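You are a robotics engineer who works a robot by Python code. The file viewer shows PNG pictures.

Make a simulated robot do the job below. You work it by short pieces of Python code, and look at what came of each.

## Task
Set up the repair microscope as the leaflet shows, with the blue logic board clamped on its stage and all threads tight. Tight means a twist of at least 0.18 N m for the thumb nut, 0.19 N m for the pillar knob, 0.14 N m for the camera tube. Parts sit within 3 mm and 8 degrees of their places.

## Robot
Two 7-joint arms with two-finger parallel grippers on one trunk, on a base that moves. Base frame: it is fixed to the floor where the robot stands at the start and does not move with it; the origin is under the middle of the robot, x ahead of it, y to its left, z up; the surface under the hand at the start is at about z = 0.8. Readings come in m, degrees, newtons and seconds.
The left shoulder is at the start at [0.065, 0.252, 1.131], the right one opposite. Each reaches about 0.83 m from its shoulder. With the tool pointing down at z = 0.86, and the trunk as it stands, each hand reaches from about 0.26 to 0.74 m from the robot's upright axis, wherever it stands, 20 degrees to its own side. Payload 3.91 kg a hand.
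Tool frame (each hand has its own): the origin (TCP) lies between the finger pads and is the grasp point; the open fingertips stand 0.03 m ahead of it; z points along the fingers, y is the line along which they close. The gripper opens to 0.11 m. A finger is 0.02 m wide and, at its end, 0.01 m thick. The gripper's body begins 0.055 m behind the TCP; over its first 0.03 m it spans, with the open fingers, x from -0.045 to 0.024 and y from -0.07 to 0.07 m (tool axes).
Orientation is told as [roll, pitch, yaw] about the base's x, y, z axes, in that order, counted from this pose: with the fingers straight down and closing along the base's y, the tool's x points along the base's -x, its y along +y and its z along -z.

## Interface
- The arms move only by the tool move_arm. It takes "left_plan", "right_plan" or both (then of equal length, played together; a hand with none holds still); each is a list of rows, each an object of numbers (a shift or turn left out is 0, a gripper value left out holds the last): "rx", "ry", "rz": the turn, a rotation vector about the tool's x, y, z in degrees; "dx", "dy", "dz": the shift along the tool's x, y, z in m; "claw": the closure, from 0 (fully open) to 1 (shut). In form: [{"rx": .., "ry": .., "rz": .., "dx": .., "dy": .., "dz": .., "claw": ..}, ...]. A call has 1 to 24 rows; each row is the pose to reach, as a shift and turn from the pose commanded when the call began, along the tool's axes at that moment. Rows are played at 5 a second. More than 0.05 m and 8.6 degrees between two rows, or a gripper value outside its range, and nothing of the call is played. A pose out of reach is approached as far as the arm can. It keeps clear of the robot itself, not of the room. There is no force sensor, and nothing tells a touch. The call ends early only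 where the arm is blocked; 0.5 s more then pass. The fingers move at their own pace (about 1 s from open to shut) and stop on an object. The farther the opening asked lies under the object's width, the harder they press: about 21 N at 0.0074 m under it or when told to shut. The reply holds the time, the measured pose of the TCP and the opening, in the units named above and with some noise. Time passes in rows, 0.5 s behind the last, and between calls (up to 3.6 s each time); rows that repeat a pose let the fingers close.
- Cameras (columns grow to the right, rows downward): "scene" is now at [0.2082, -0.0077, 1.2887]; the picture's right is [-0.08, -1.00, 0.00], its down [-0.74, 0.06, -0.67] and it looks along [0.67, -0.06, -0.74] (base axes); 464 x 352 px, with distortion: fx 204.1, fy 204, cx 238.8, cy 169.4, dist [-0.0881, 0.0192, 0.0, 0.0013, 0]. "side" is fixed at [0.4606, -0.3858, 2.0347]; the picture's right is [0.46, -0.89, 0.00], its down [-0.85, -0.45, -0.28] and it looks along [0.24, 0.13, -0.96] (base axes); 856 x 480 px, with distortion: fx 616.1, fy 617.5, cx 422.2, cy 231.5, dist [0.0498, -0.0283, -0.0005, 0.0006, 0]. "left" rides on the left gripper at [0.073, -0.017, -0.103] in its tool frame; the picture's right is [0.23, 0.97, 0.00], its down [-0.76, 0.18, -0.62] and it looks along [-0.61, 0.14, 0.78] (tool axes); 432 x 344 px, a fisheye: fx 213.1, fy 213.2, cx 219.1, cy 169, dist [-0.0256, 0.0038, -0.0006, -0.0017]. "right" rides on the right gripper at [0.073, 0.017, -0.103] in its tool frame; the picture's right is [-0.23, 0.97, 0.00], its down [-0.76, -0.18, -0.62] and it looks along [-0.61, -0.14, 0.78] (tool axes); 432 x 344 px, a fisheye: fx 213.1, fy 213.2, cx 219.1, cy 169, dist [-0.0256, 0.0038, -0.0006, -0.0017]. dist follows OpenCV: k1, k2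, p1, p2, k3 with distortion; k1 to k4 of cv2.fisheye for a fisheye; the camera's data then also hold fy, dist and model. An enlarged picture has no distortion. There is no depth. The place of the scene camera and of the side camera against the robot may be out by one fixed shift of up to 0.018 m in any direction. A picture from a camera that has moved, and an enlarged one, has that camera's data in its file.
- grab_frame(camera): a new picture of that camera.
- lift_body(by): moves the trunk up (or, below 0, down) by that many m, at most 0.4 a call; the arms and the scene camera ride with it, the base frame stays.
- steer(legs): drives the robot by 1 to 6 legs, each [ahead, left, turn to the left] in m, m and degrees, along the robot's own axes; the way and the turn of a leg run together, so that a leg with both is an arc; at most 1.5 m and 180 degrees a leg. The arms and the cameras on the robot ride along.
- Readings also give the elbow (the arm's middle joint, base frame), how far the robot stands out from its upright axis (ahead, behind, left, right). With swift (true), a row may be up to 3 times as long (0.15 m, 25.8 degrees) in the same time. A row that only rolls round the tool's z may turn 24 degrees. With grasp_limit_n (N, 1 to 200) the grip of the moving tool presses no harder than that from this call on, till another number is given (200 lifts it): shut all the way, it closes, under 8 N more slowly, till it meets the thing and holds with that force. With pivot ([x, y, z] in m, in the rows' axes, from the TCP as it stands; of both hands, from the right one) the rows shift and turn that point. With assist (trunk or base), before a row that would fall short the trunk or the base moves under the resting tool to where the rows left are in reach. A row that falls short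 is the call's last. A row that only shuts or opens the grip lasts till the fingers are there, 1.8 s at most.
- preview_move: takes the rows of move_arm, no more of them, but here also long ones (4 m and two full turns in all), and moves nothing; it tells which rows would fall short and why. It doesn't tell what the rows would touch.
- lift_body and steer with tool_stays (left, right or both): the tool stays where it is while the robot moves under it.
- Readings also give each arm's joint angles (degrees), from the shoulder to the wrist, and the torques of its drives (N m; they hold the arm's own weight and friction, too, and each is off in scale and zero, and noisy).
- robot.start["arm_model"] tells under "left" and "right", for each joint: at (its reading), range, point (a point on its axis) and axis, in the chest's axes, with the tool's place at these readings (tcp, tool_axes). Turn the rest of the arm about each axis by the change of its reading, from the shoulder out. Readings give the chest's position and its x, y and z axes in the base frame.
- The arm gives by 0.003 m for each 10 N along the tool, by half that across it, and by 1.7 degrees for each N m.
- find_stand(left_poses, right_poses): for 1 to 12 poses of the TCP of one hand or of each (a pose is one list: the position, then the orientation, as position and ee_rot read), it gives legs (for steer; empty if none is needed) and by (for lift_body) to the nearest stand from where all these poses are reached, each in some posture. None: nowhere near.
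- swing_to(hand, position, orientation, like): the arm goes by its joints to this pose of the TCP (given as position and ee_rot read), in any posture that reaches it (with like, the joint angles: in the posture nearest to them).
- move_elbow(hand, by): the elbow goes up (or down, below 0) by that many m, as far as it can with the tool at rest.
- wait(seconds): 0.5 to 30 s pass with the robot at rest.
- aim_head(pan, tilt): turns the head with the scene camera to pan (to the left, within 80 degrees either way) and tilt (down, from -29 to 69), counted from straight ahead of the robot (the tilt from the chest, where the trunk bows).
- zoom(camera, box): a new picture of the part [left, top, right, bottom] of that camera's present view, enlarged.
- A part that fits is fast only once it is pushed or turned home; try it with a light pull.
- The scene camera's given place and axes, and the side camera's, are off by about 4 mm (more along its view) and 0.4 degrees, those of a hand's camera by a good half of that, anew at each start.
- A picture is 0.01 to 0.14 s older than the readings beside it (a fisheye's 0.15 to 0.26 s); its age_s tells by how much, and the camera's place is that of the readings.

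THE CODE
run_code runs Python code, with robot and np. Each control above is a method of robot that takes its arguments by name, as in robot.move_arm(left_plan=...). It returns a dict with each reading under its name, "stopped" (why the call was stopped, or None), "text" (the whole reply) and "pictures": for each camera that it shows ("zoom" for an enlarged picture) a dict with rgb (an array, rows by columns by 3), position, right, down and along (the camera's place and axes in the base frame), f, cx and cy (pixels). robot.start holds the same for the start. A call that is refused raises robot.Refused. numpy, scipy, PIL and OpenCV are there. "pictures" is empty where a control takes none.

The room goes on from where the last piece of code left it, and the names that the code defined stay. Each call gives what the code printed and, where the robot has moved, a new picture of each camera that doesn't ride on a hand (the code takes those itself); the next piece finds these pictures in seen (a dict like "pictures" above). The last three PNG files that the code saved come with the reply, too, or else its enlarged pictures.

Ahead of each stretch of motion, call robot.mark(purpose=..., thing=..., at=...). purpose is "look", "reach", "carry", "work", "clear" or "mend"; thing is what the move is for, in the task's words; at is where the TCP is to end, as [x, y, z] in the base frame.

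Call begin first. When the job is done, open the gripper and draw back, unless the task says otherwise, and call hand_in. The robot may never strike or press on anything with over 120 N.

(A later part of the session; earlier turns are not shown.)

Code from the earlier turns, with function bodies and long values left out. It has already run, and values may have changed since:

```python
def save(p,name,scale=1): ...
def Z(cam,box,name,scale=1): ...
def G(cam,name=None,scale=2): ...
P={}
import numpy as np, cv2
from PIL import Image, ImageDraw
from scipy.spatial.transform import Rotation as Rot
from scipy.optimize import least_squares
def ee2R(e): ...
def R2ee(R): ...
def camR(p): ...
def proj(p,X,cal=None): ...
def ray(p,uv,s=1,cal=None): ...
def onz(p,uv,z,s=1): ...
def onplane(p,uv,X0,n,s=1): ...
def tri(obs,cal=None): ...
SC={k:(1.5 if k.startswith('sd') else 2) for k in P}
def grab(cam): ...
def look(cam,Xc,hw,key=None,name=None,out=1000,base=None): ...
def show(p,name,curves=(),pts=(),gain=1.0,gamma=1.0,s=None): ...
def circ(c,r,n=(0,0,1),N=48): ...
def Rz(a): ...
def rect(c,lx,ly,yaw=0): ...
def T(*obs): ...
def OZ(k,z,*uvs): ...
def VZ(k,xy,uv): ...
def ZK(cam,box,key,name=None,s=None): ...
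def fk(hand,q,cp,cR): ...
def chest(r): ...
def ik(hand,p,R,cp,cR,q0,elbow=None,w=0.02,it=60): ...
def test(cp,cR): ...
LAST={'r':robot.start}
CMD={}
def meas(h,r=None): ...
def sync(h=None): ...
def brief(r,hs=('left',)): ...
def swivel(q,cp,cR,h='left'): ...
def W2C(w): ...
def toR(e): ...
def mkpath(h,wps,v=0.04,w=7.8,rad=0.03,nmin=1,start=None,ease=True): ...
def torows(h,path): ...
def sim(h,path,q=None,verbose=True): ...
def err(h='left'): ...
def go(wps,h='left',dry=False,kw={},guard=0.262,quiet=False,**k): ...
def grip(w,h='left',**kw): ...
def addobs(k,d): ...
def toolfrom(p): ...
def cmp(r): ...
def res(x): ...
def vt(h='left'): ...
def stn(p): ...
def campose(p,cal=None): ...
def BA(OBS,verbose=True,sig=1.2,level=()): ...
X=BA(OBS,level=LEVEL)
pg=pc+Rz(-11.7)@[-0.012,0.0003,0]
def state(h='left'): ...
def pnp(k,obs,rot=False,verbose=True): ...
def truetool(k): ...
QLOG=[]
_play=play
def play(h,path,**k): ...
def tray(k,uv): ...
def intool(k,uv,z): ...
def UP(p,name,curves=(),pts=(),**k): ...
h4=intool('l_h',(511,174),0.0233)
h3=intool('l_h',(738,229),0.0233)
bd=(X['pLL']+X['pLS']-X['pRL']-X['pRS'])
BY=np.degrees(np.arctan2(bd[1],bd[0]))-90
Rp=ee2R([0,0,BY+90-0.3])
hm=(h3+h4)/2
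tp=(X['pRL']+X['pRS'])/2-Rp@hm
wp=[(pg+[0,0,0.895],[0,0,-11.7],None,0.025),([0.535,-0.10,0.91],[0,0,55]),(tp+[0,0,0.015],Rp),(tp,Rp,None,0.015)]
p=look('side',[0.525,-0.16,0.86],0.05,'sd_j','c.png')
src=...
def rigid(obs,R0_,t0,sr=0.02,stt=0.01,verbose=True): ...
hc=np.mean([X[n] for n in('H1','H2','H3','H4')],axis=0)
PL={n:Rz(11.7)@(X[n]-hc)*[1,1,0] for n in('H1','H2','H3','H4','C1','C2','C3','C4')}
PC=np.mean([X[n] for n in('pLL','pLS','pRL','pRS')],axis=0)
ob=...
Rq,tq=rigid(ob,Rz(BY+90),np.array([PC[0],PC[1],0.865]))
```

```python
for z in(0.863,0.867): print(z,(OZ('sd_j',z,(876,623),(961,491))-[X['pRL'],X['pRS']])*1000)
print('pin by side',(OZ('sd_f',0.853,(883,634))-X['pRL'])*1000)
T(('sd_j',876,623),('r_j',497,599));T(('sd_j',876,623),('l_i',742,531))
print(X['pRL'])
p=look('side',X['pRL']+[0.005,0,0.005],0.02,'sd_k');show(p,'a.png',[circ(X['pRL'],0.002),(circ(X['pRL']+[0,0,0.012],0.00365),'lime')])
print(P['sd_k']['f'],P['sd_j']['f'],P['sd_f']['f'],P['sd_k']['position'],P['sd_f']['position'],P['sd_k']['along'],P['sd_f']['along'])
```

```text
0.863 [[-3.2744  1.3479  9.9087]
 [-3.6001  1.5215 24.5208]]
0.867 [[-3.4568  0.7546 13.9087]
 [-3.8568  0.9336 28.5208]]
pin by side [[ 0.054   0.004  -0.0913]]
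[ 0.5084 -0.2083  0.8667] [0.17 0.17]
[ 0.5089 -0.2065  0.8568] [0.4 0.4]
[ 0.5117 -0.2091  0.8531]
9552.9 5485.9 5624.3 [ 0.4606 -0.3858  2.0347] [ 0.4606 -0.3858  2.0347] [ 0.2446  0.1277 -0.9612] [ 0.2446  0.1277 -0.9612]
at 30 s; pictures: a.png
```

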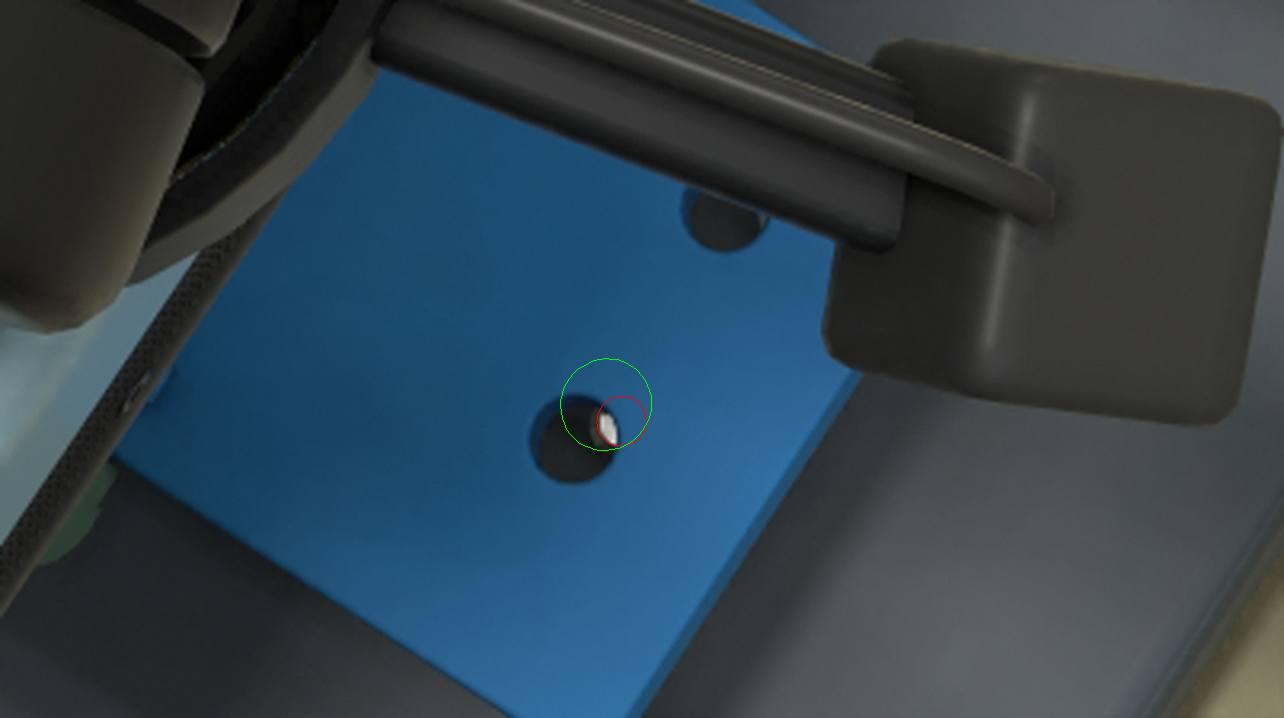

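```python
def rel(d,rot=None,w=None,v=0.01,**k):
    p,R=CMD['left'];Rn=R if rot is None else Rot.from_rotvec(rot,degrees=True).as_matrix()@R
    return go([(p+np.array(d)/1000,Rn,w)],v=v,**k)
rel([3.3,-0.85,-4]);state()
p=look('side',X['pRL']+[0.005,0,0.005],0.02,'sd_k');show(p,'a.png',[circ(X['pRL'],0.002),(circ(X['pRL']+[0,0,0.0097],0.00365),'lime')])
p=look('right',[0.525,-0.17,0.85],0.055,'r_j');show(p,'b.png',gamma=0.8)
```

```text
left t 30.6 pos [0.524, -0.1701, 0.8846] rot [-0.1, -0.3, 84.9] w 0.0573 
  q [53.2, 14.2, -72.9, 109.4, 46.6, -105.5, 166.6] tq [10.0, -3.73, 6.08, 4.3, 0.2, 0.32, 0.08] elb [0.4607, 0.126, 1.0135]
  err mm [-1.95  0.42 -0.4 ] deg [ 0.29 -0.13 -0.16]
cam-cmd [-2.5  2.3 -2.9] [ 0.39 -0.19 -0.21] read-cmd [-2.   0.4 -0.4]
at 31 s; pictures: scene, side, a.png, b.png
```

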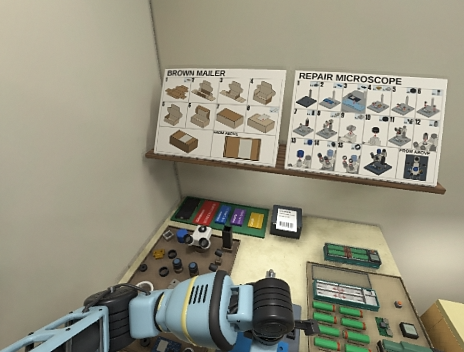

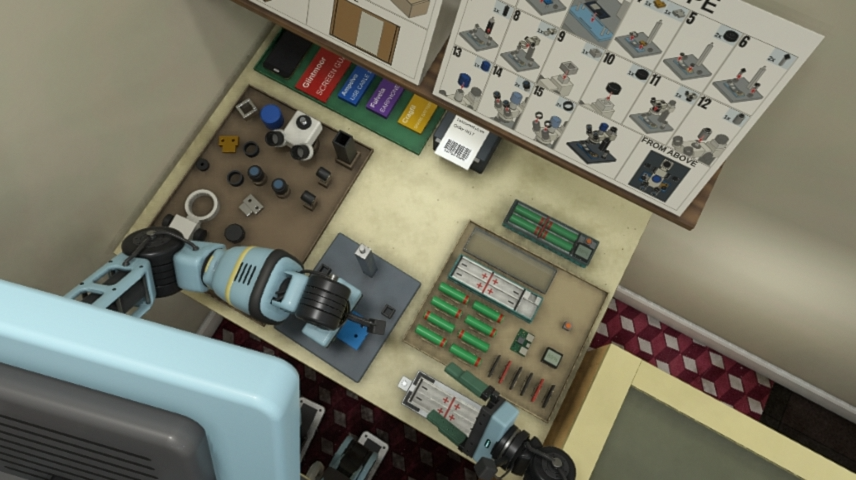

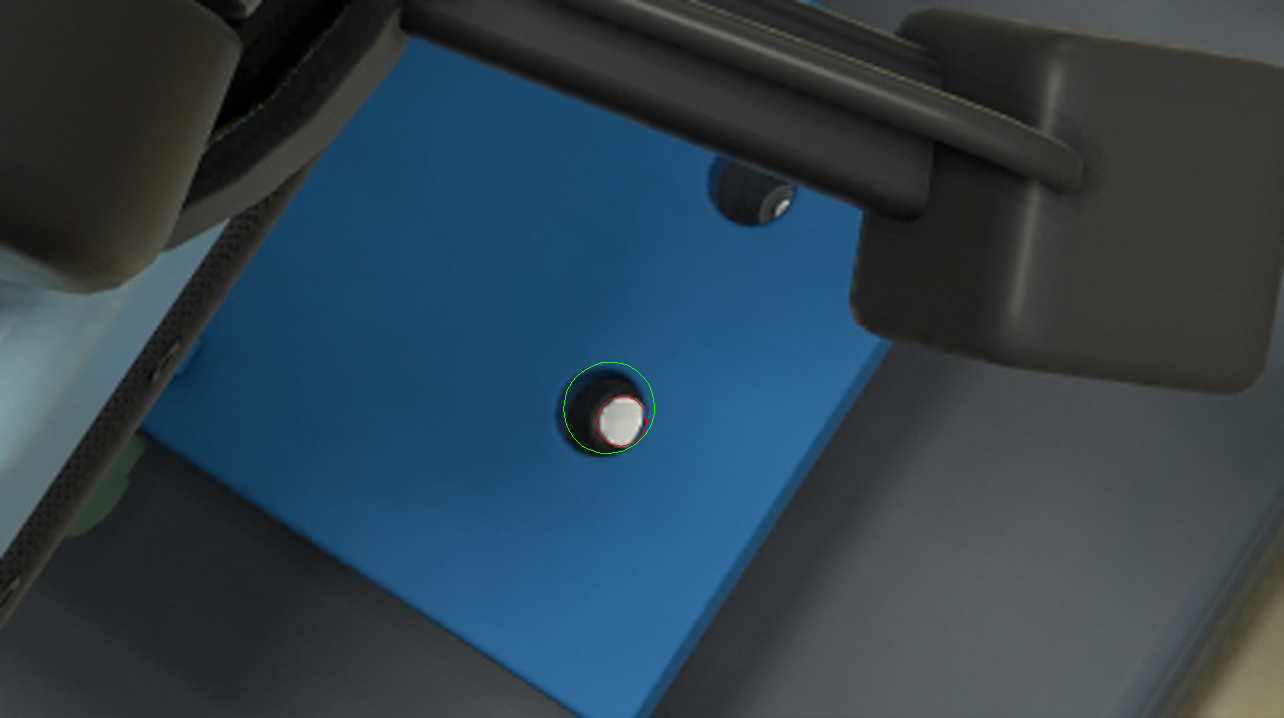

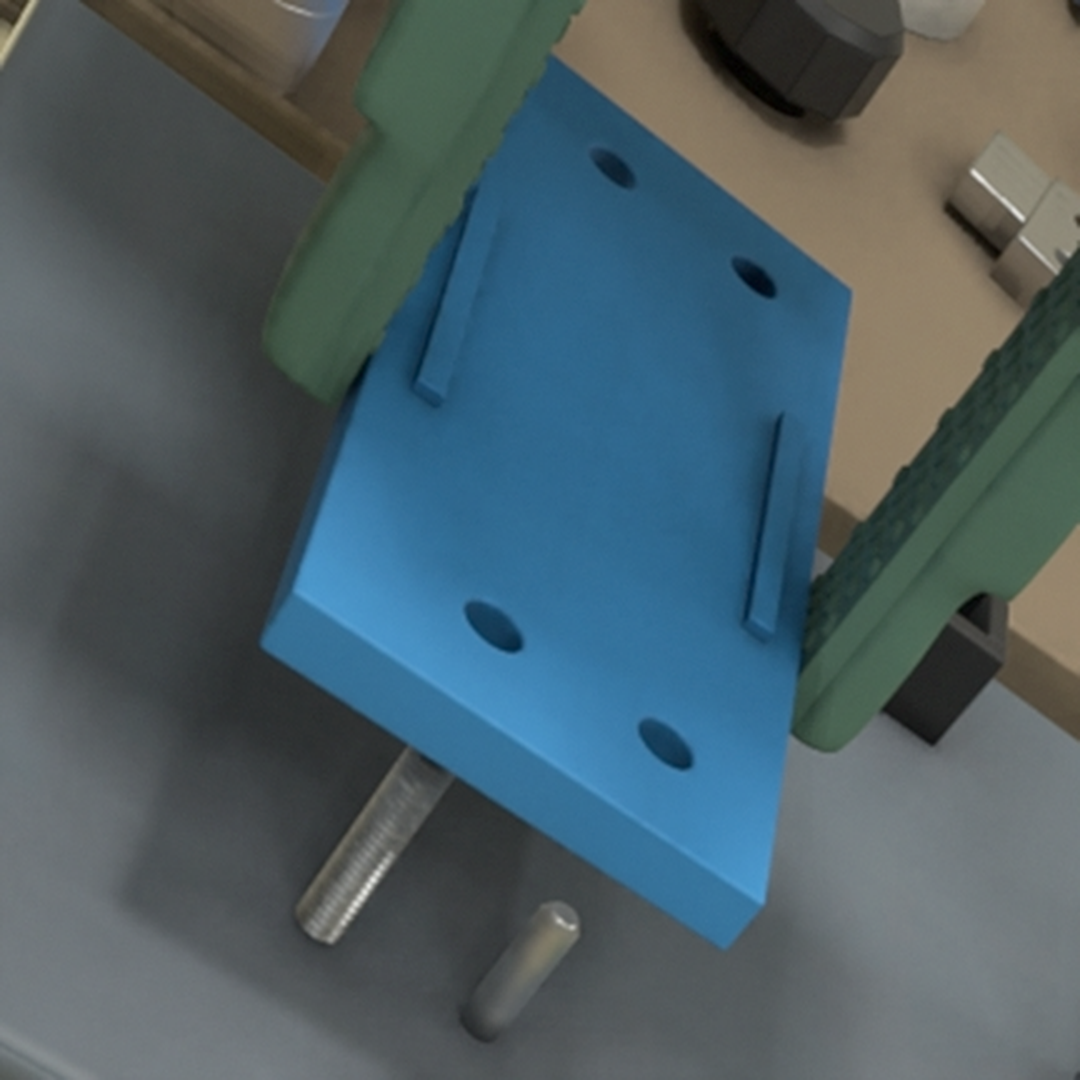

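```python
p0,R=CMD['left'];d=np.array([0.0007,-0.00035,0])
go([(p0+d+[0,0,-0.002],None,None,0.004),(p0+d+[0,0,-0.014],None,None,0.005)],rad=0.001);state()
p=look('right',[0.525,-0.17,0.84],0.055,'r_j');show(p,'b.png',gamma=0.8)
```

```text
left t 31.9 pos [0.5241, -0.1706, 0.8682] rot [-0.1, -0.4, 84.9] w 0.0573 
  q [53.1, 14.3, -74.5, 107.7, 45.7, -103.2, 166.3] tq [9.79, -3.11, 6.45, 4.64, 0.34, 0.21, 0.1] elb [0.457, 0.1249, 1.0124]
  err mm [-2.55  0.27 -2.8 ] deg [ 0.39 -0.13 -0.16]
cam-cmd [-1.5 -0.8 -2.5] [ 0.41 -0.31 -0.17] read-cmd [-2.6  0.3 -2.8]
at 32 s; pictures: scene, side, b.png
```

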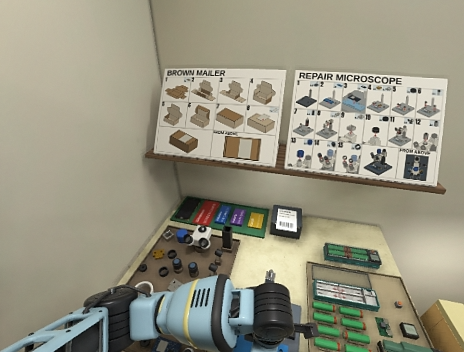

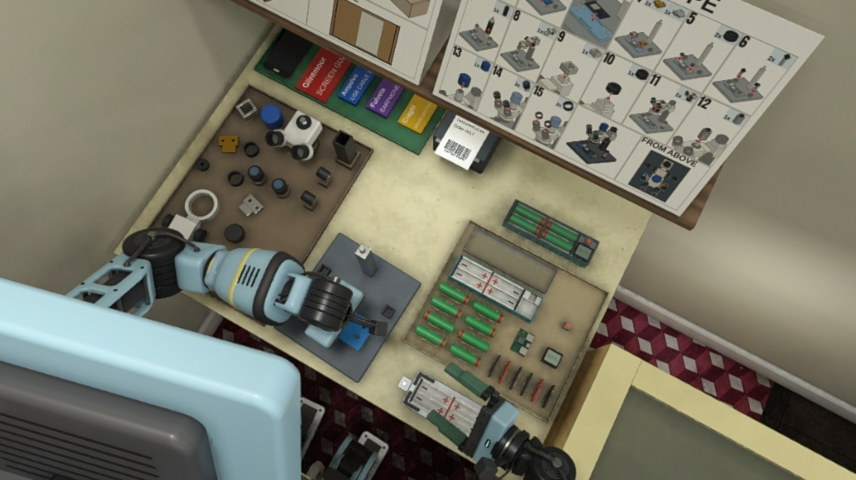

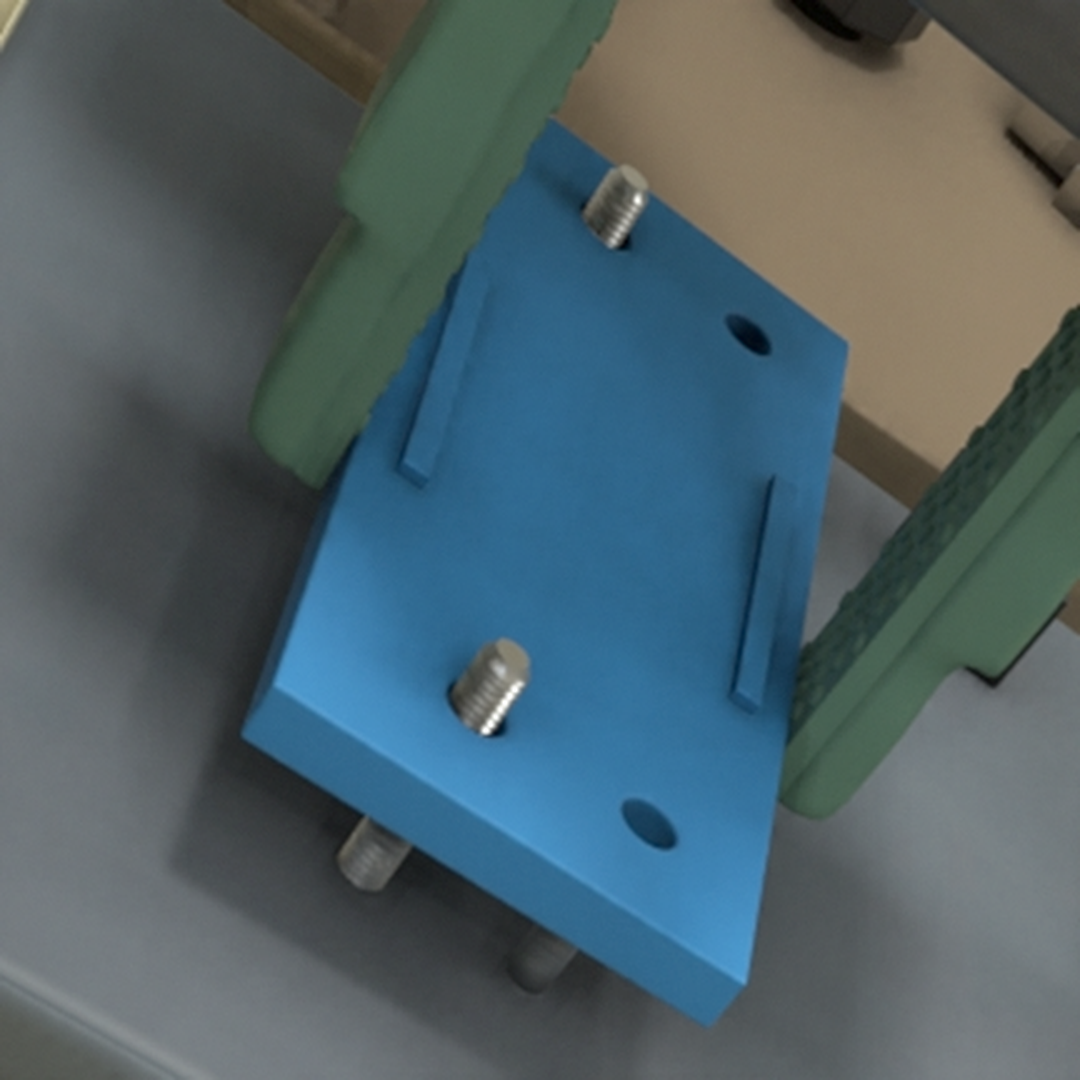

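```python
pnp('r_j',[(X['pRL'],(513,654)),(X['pLL'],(633,177))])
print(VZ('r_j',X['pRS'],(649,824)),VZ('r_j',X['pLS'],(748,334)),VZ('r_j',X['pRL'],(357,866)),VZ('r_j',X['pRS'],(532,970)))
print(CMD['left'][0])
```

```text
pnp r_j [-1.19  0.16 -1.23] [-0.01  0.01 -0.01] res [-0.5 -0.3  0.5  0.4]
(0.845, 0.12) (0.8458, 0.38) (0.82, 0.71) (0.8205, 0.21)
[ 0.5267 -0.1709  0.871 ]
at 32 s; pictures: none, as the robot has not moved
```

```python
old=P['r_j'];state()
p=look('right',[0.525,-0.17,0.84],0.055,'r_k');show(p,'b.png',gamma=0.8)
print(old['position'],p['position'],old['f'],p['f'],old['cx'],p['cx'],old['age_s'])
cp,cR=chest(LAST['r'])
for q0,c0,path,q1,ch in QLOG: print(path[-1][0],(fk('left',q1,*ch)[0]-path[-1][0])*1000,ch[0])
```

```text
cam-cmd [-1.5 -0.8 -2.5] [ 0.41 -0.31 -0.17] read-cmd [-2.6  0.3 -2.8]
[ 0.4318 -0.4941  1.0333] [ 0.4318 -0.4941  1.0333] 1224.4 1224.4 335.6 335.6 0.187
[0.5764 0.0114 0.8338] [ 1.3015  1.0625 -1.0646] [ 0.2103 -0.1806  1.2514]
[0.5764 0.0114 0.8338] [ 1.2015  1.0624 -1.1454] [ 0.2102 -0.1806  1.2513]
[ 0.5227 -0.1697  0.889 ] [-0.6276  1.8071 -2.0803] [ 0.21   -0.1805  1.2518]
[ 0.526  -0.1705  0.885 ] [-1.2815  1.6448 -1.5188] [ 0.2101 -0.1805  1.2518]
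[ 0.5267 -0.1709  0.871 ] [-1.1806  0.5936 -2.4213] [ 0.2105 -0.1806  1.2513]
at 32 s; pictures: b.png
```

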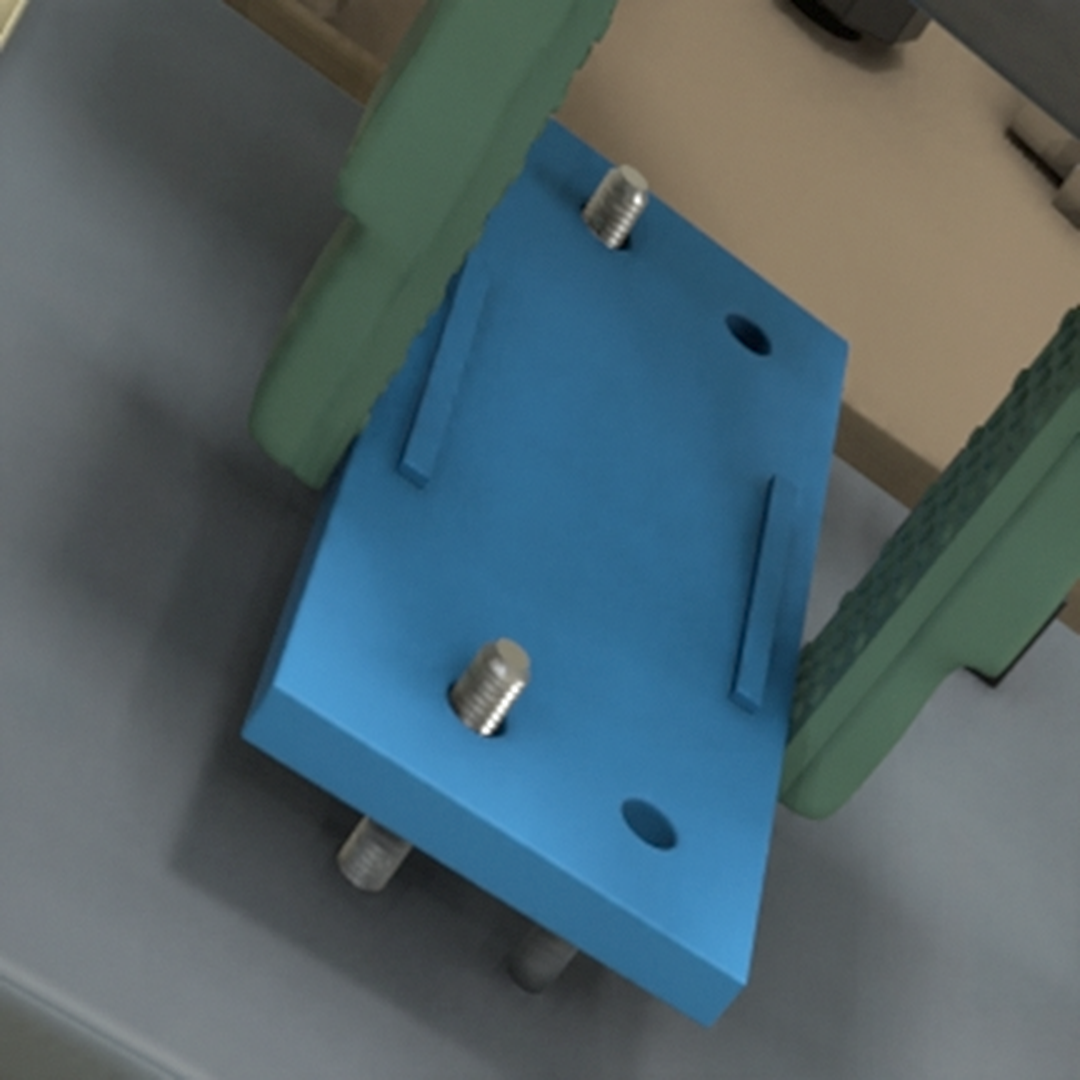

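```python
src=r'''
def settle():
    r=robot.wait(seconds=0.5);LAST['r']=r;return r
REF={}
def tare(): REF['tq']=np.array(LAST['r']['left_joint torques'])
def force(at=0.02):
    r=LAST['r'];cp,cR=chest(r);x,Rm,pts,ax=fk('left',r['left_joint angles'],cp,cR);x=x+Rm[:,2]*at
    J=np.vstack([np.cross(ax,x-pts).T,ax.T]);dt=np.array(r['left_joint torques'])-REF['tq']
    sg=np.array([.6,.5,.4,.3,.1,.1,.04]);A=np.vstack([J.T/sg[:,None],np.diag([1/30]*3+[1/.3]*3)]);w=np.linalg.lstsq(A,np.r_[dt/sg,np.zeros(6)],rcond=None)[0]
    print('  hand pushes with F',w[:3].round(1),'M',w[3:].round(2),'dtq',dt.round(2));return w
'''
open('lib5.py','a').write(src); exec(src)
rel([0,0,-15],v=0.005);tare()
robot.mark(purpose='work',thing='stage plate',at=[0.524,-0.170,0.851])
rel([0,0,-6],v=0.003);settle();force();state()
p=look('right',[0.525,-0.17,0.83],0.055,'r_k');show(p,'b.png',gamma=0.8)
```

```text
left t 33.1 pos [0.5252, -0.1691, 0.8543] rot [-0.2, -0.4, 84.8] w 0.0573 
  q [52.0, 14.6, -75.2, 106.1, 44.4, -101.2, 165.2] tq [9.33, -2.73, 6.13, 4.77, 0.19, 0.32, 0.09] elb [0.454, 0.1269, 1.0094]
  err mm [-1.45  1.77 -1.7 ] deg [ 0.38 -0.23 -0.26]
left t 34.2 pos [0.5258, -0.1704, 0.8511] rot [0.0, -0.2, 85.0] w 0.0573 
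  q [51.7, 14.6, -75.2, 105.5, 44.2, -100.6, 164.9] tq [8.42, -1.68, 5.4, 3.6, -0.46, 0.57, 0.13] elb [0.4516, 0.1271, 1.0079]
  err mm [-0.85  0.47  1.1 ] deg [ 0.2  -0.02 -0.06]
  hand pushes with F [ 2.  -1.3 -5. ] M [ 0.17 -0.03 -0.04] dtq [-0.52  0.42 -0.71 -1.36 -0.43  0.16 -0.04]
cam-cmd [-1.1  0.3 -0.3] [ 0.25 -0.15 -0.04] read-cmd [-0.9  0.5  1.1]
at 35 s; pictures: scene, side, b.png
```

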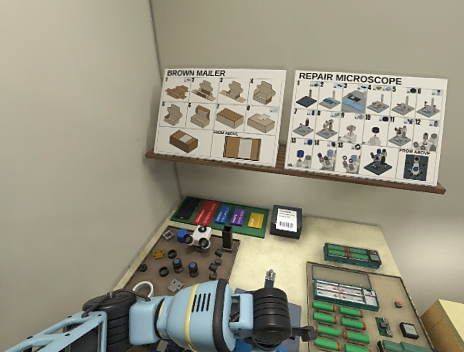

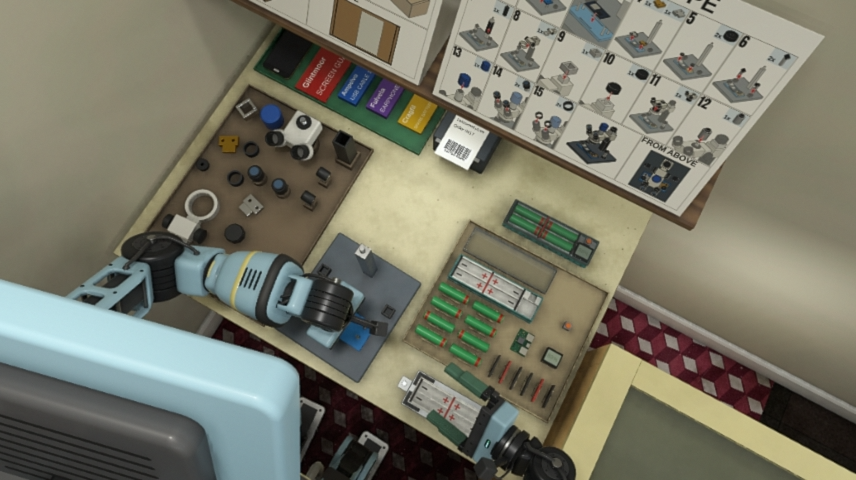

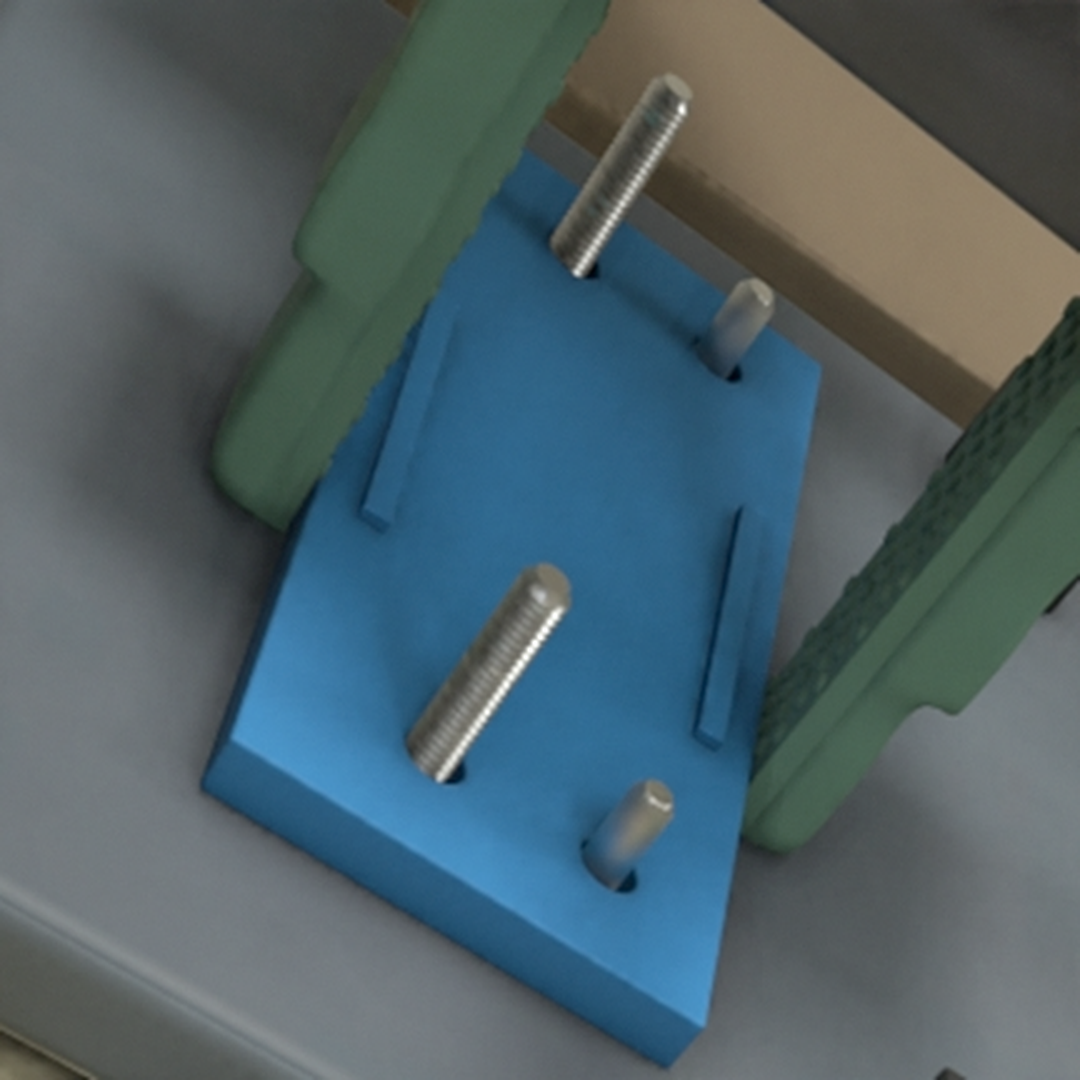

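```python
p=look('right',[0.485,0.068,0.81],0.05,'r_l');UP(p,'a.png',gamma=0.7)
p=look('side',[0.485,0.068,0.81],0.04,'sd_l');show(p,'b.png',gamma=0.7)
show(P['r_c'],'c.png',gamma=0.5)
```

```text
at 35 s; pictures: a.png, b.png, c.png
```

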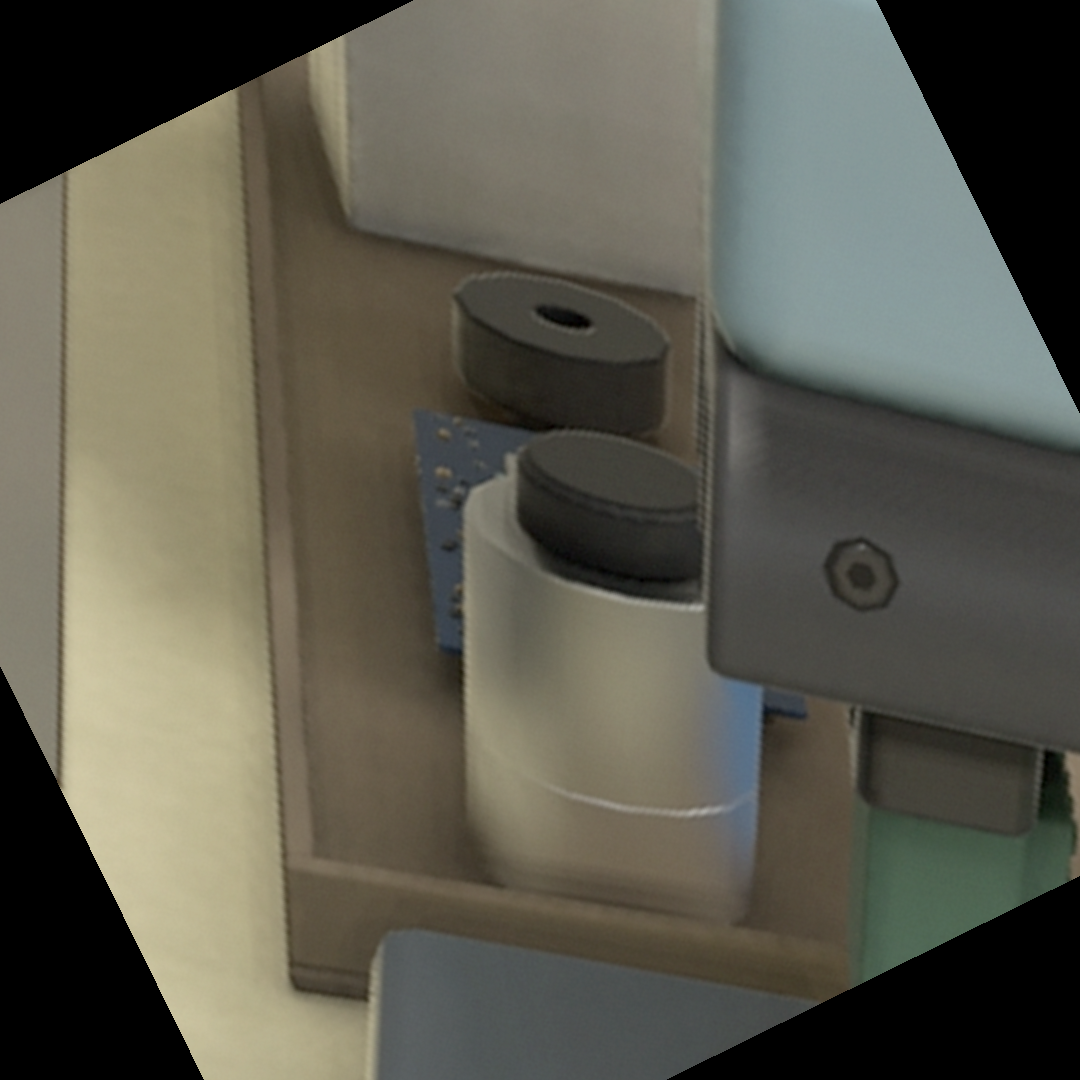

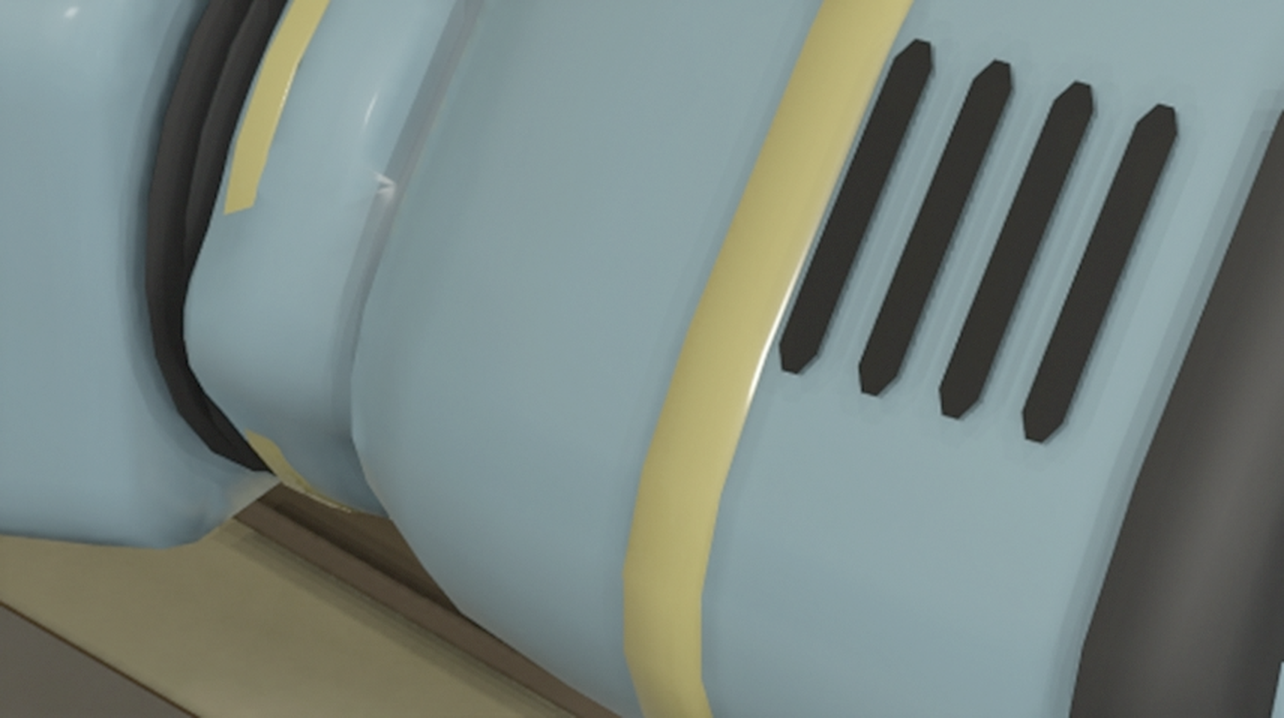

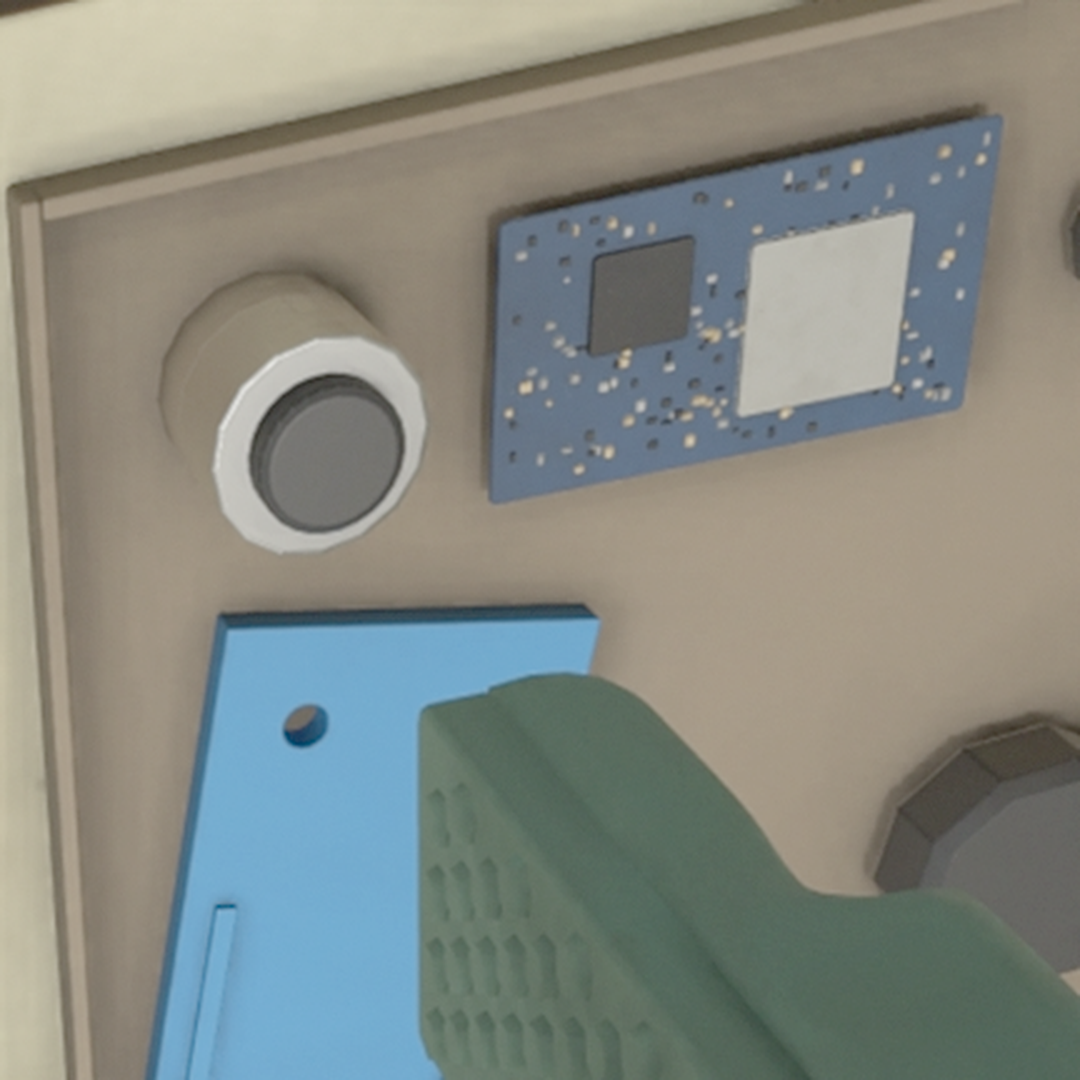

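```python
cp,cR=chest(LAST['r'])
Q0=[([40.5, 33.1, -42.4, 119.4, 48.8, -113.8, 44.4],(np.array([0.5727,0.0093,0.9243]),ee2R([0,0,-11.5])),mkpath('left',[(pg+[0,0,0.852],[0,0,-11.7],0.062)],v=0.02,start=(np.array([0.5727,0.0093,0.9243]),ee2R([0,0,-11.5]))),[40.3, 36.4, -52.2, 111.6, 45.9, -99.5, 43.4],(cp,cR))]
for q0,c0,path,q1,ch in Q0+QLOG:
    q=np.array(q0)
    for p_,R_,c_ in path: q,e,a,el=ik('left',p_,R_,*ch,q,it=6)
    print(len(path),'sw0 %.1f pinv %.1f real %.1f'%(swivel(q0,*ch),swivel(q,*ch),swivel(q1,*ch)),np.round(q1),'pinv j6',round(q[5]))
for nm,pz in(('board',[0.485,0.068,0.86,0,0,89]),('nut1',[0.486,0.128,0.86,0,0,0]),('arm',[0.53,0.21,0.88,0,0,0]),('grey',[0.65,0.12,0.86,0,0,0]),('nut2',[0.676,0.258,0.86,0,0,0]),('brass',[0.747,0.24,0.86,0,0,0])):
    for sh in([0,0,0],[0,-0.08,0],[-0.05,-0.1,0]):
        o=[]
        for el0 in([0.3,0.12,0.9],[0.3,0.2,0.95],[0.3,0.3,1.0]):
            q,e,a,el=ik('left',np.array(pz[:3]),ee2R(pz[3:]),cp+sh,cR,[30,30,-30,110,40,-100,pz[5]+30],elbow=np.array(el0)+sh);o.append('sw %.0f j6 %.0f ey %.3f e%.0f'%(swivel(q,cp+sh,cR),q[5],el[1],e*1000))
        print(nm,sh,o)
```

```text
5 sw0 47.4 pinv 49.2 real 55.1 [  40.   36.  -52.  112.   46. -100.   43.] pinv j6 -103
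3 sw0 55.1 pinv 55.3 real 55.5 [ 39.  36. -53. 110.  44. -97.  42.] pinv j6 -97
1 sw0 55.5 pinv 55.3 real 55.5 [ 39.  36. -53. 110.  44. -97.  42.] pinv j6 -97
17 sw0 55.5 pinv 38.0 real 50.6 [  53.   14.  -73.  110.   47. -106.  167.] pinv j6 -113
1 sw0 50.6 pinv 50.5 real 50.7 [  53.   14.  -73.  109.   47. -106.  167.] pinv j6 -105
4 sw0 50.6 pinv 50.6 real 51.5 [  53.   14.  -74.  108.   46. -103.  166.] pinv j6 -104
5 sw0 51.5 pinv 51.5 real 51.5 [  52.   15.  -75.  106.   44. -101.  165.] pinv j6 -101
4 sw0 51.5 pinv 51.3 real 51.4 [  52.   15.  -75.  106.   44. -101.  165.] pinv j6 -100
board [0, 0, 0] ['sw 30 j6 -115 ey 0.213 e0', 'sw 34 j6 -114 ey 0.226 e0', 'sw 56 j6 -102 ey 0.301 e0']
board [0, -0.08, 0] ['sw 31 j6 -115 ey 0.130 e0', 'sw 31 j6 -115 ey 0.130 e0', 'sw 59 j6 -100 ey 0.237 e0']
board [-0.05, -0.1, 0] ['sw 29 j6 -115 ey 0.111 e0', 'sw 29 j6 -115 ey 0.111 e0', 'sw 55 j6 -102 ey 0.204 e0']
nut1 [0, 0, 0] ['sw 31 j6 -115 ey 0.211 e0', 'sw 31 j6 -115 ey 0.215 e0', 'sw 58 j6 -100 ey 0.315 e0']
nut1 [0, -0.08, 0] ['sw 30 j6 -115 ey 0.128 e0', 'sw 30 j6 -115 ey 0.128 e0', 'sw 57 j6 -101 ey 0.229 e0']
nut1 [-0.05, -0.1, 0] ['sw 27 j6 -115 ey 0.112 e0', 'sw 27 j6 -115 ey 0.112 e0', 'sw 52 j6 -102 ey 0.202 e0']
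arm [0, 0, 0] ['sw 36 j6 -115 ey 0.246 e0', 'sw 36 j6 -115 ey 0.246 e0', 'sw 51 j6 -106 ey 0.301 e0']
arm [0, -0.08, 0] ['sw 33 j6 -115 ey 0.167 e0', 'sw 33 j6 -115 ey 0.167 e0', 'sw 45 j6 -108 ey 0.210 e0']
arm [-0.05, -0.1, 0] ['sw 25 j6 -115 ey 0.135 e0', 'sw 25 j6 -115 ey 0.135 e0', 'sw 44 j6 -107 ey 0.193 e0']
grey [0, 0, 0] ['sw 13 j6 -115 ey 0.135 e0', 'sw 27 j6 -111 ey 0.188 e0', 'sw 50 j6 -101 ey 0.259 e0']
grey [0, -0.08, 0] ['sw 5 j6 -115 ey 0.053 e0', 'sw 24 j6 -111 ey 0.120 e0', 'sw 49 j6 -101 ey 0.198 e0']
grey [-0.05, -0.1, 0] ['sw 5 j6 -109 ey 0.045 e0', 'sw 23 j6 -107 ey 0.099 e0', 'sw 48 j6 -98 ey 0.164 e0']
nut2 [0, 0, 0] ['sw 3 j6 -111 ey 0.154 e0', 'sw 21 j6 -108 ey 0.208 e0', 'sw 47 j6 -99 ey 0.278 e0']
nut2 [0, -0.08, 0] ['sw 1 j6 -106 ey 0.105 e0', 'sw 17 j6 -105 ey 0.146 e0', 'sw 43 j6 -97 ey 0.206 e0']
nut2 [-0.05, -0.1, 0] ['sw 1 j6 -97 ey 0.106 e0', 'sw 17 j6 -96 ey 0.133 e0', 'sw 42 j6 -91 ey 0.171 e0']
brass [0, 0, 0] ['sw 4 j6 -102 ey 0.156 e0', 'sw 22 j6 -100 ey 0.197 e0', 'sw 46 j6 -93 ey 0.246 e0']
brass [0, -0.08, 0] ['sw 2 j6 -97 ey 0.111 e0', 'sw 19 j6 -95 ey 0.139 e0', 'sw 44 j6 -90 ey 0.177 e0']
brass [-0.05, -0.1, 0] ['sw 4 j6 -85 ey 0.105 e19', 'sw 20 j6 -84 ey 0.113 e19', 'sw 40 j6 -81 ey 0.120 e18']
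at 35 s; pictures: none, as the robot has not moved
```

```python
p0,R=CMD['left']
robot.mark(purpose='clear',thing='stage plate',at=[0.525,-0.15,0.905])
path=[(p0+[0,0,0.001],R,W2C(0.066))]+mkpath('left',[(p0+[0,0,0.035],R,0.066),([0.52,-0.15,0.905],R,0.066)],start=(p0+[0,0,0.001],R),v=0.025)
path=[path[0]]+path
play('left',path)
robot.mark(purpose='reach',thing='blue logic board',at=[0.52,-0.15,0.905])
r=robot.steer(legs=[[0.0,-0.10,0]],tool_stays='left');print(r['text']);LAST['r']=r
```

```text
left t 36.3 pos [0.5193, -0.1473, 0.903] rot [-0.1, -0.1, 85.0] w 0.0665 
  q [53.9, 17.7, -71.3, 114.7, 49.2, -107.5, 167.8] tq [8.82, -2.61, 6.22, 3.88, 0.33, 0.2, 0.08] elb [0.4611, 0.1461, 1.0178]
  err mm [-0.7  2.7 -2. ] deg [ 0.09 -0.11 -0.06]
time: 39.1
left_position: [0.5203, -0.1487, 0.902]
left_ee_rot: [0.0, -0.2, 84.9]
left_width: 0.0665
left_joint angles: [51.0, 35.0, -66.7, 124.7, 52.4, -103.9, 161.5]
left_joint torques: [8.48, 1.75, 6.19, 3.98, 0.32, 0.24, 0.13]
left_elbow: [0.4272, 0.1406, 1.0377]
right_position: [0.4906, -0.5181, 0.9501]
right_ee_rot: [71.9, 38.3, -21.4]
right_width: 0.1101
right_joint angles: [7.1, 78.6, -39.7, 118.7, -19.4, 38.4, -170.1]
right_joint torques: [5.66, 10.25, 4.92, 7.26, 0.44, 0.49, -0.02]
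right_elbow: [0.2466, -0.8562, 1.1651]
trunk travel left (down, up): [-0.501, 0.013]
robot x, y, heading: [0.2156, -0.2823, -0.1]
stands out: [0.363, 0.28, 0.493, 0.647]
chest position: [0.209, -0.2809, 1.2527]
chest axes: [[0.9837, 0.0003, -0.1797], [-0.0004, 1.0, -0.0003], [0.1797, 0.0004, 0.9837]]
head pan, tilt: [12.0, 30.0]
at 39 s; pictures: scene, side
```

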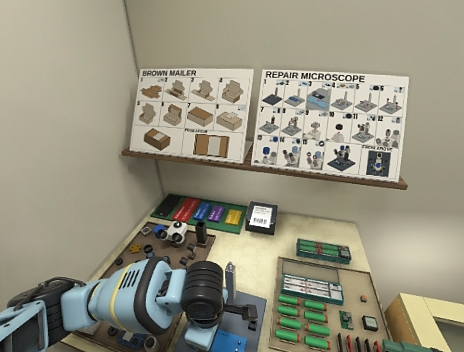

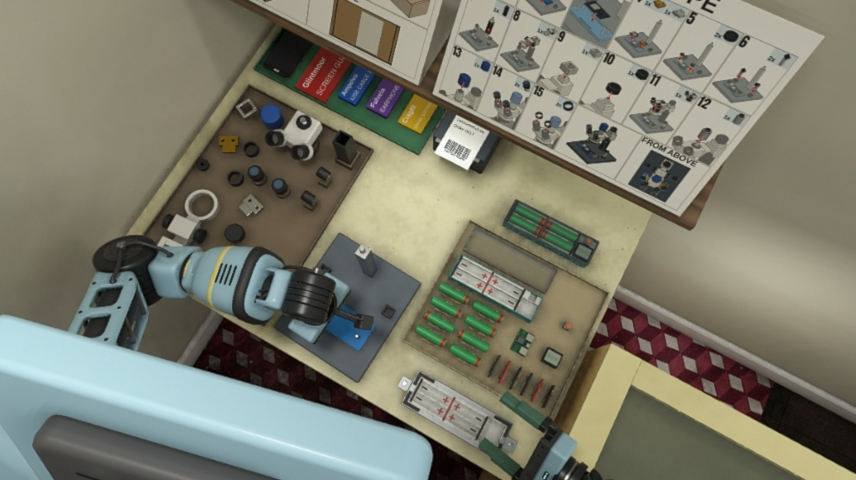

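```python
settle();sync('right');state()
p=look('left',[0.525,-0.17,0.828],0.055,'l_j');show(p,'a.png',gamma=0.8)
p=look('right',[0.525,-0.16,0.83],0.06,'r_m');show(p,'b.png',gamma=0.8)
p=look('side',[0.525,-0.18,0.83],0.04,'sd_m');show(p,'c.png',gamma=0.8)
```

```text
cam-cmd [ 0.3  0.4 -4.3] [ 0.12 -0.12 -0.01] read-cmd [ 0.3  1.1 -3. ]
at 40 s; pictures: scene, side, a.png, b.png, c.png
```

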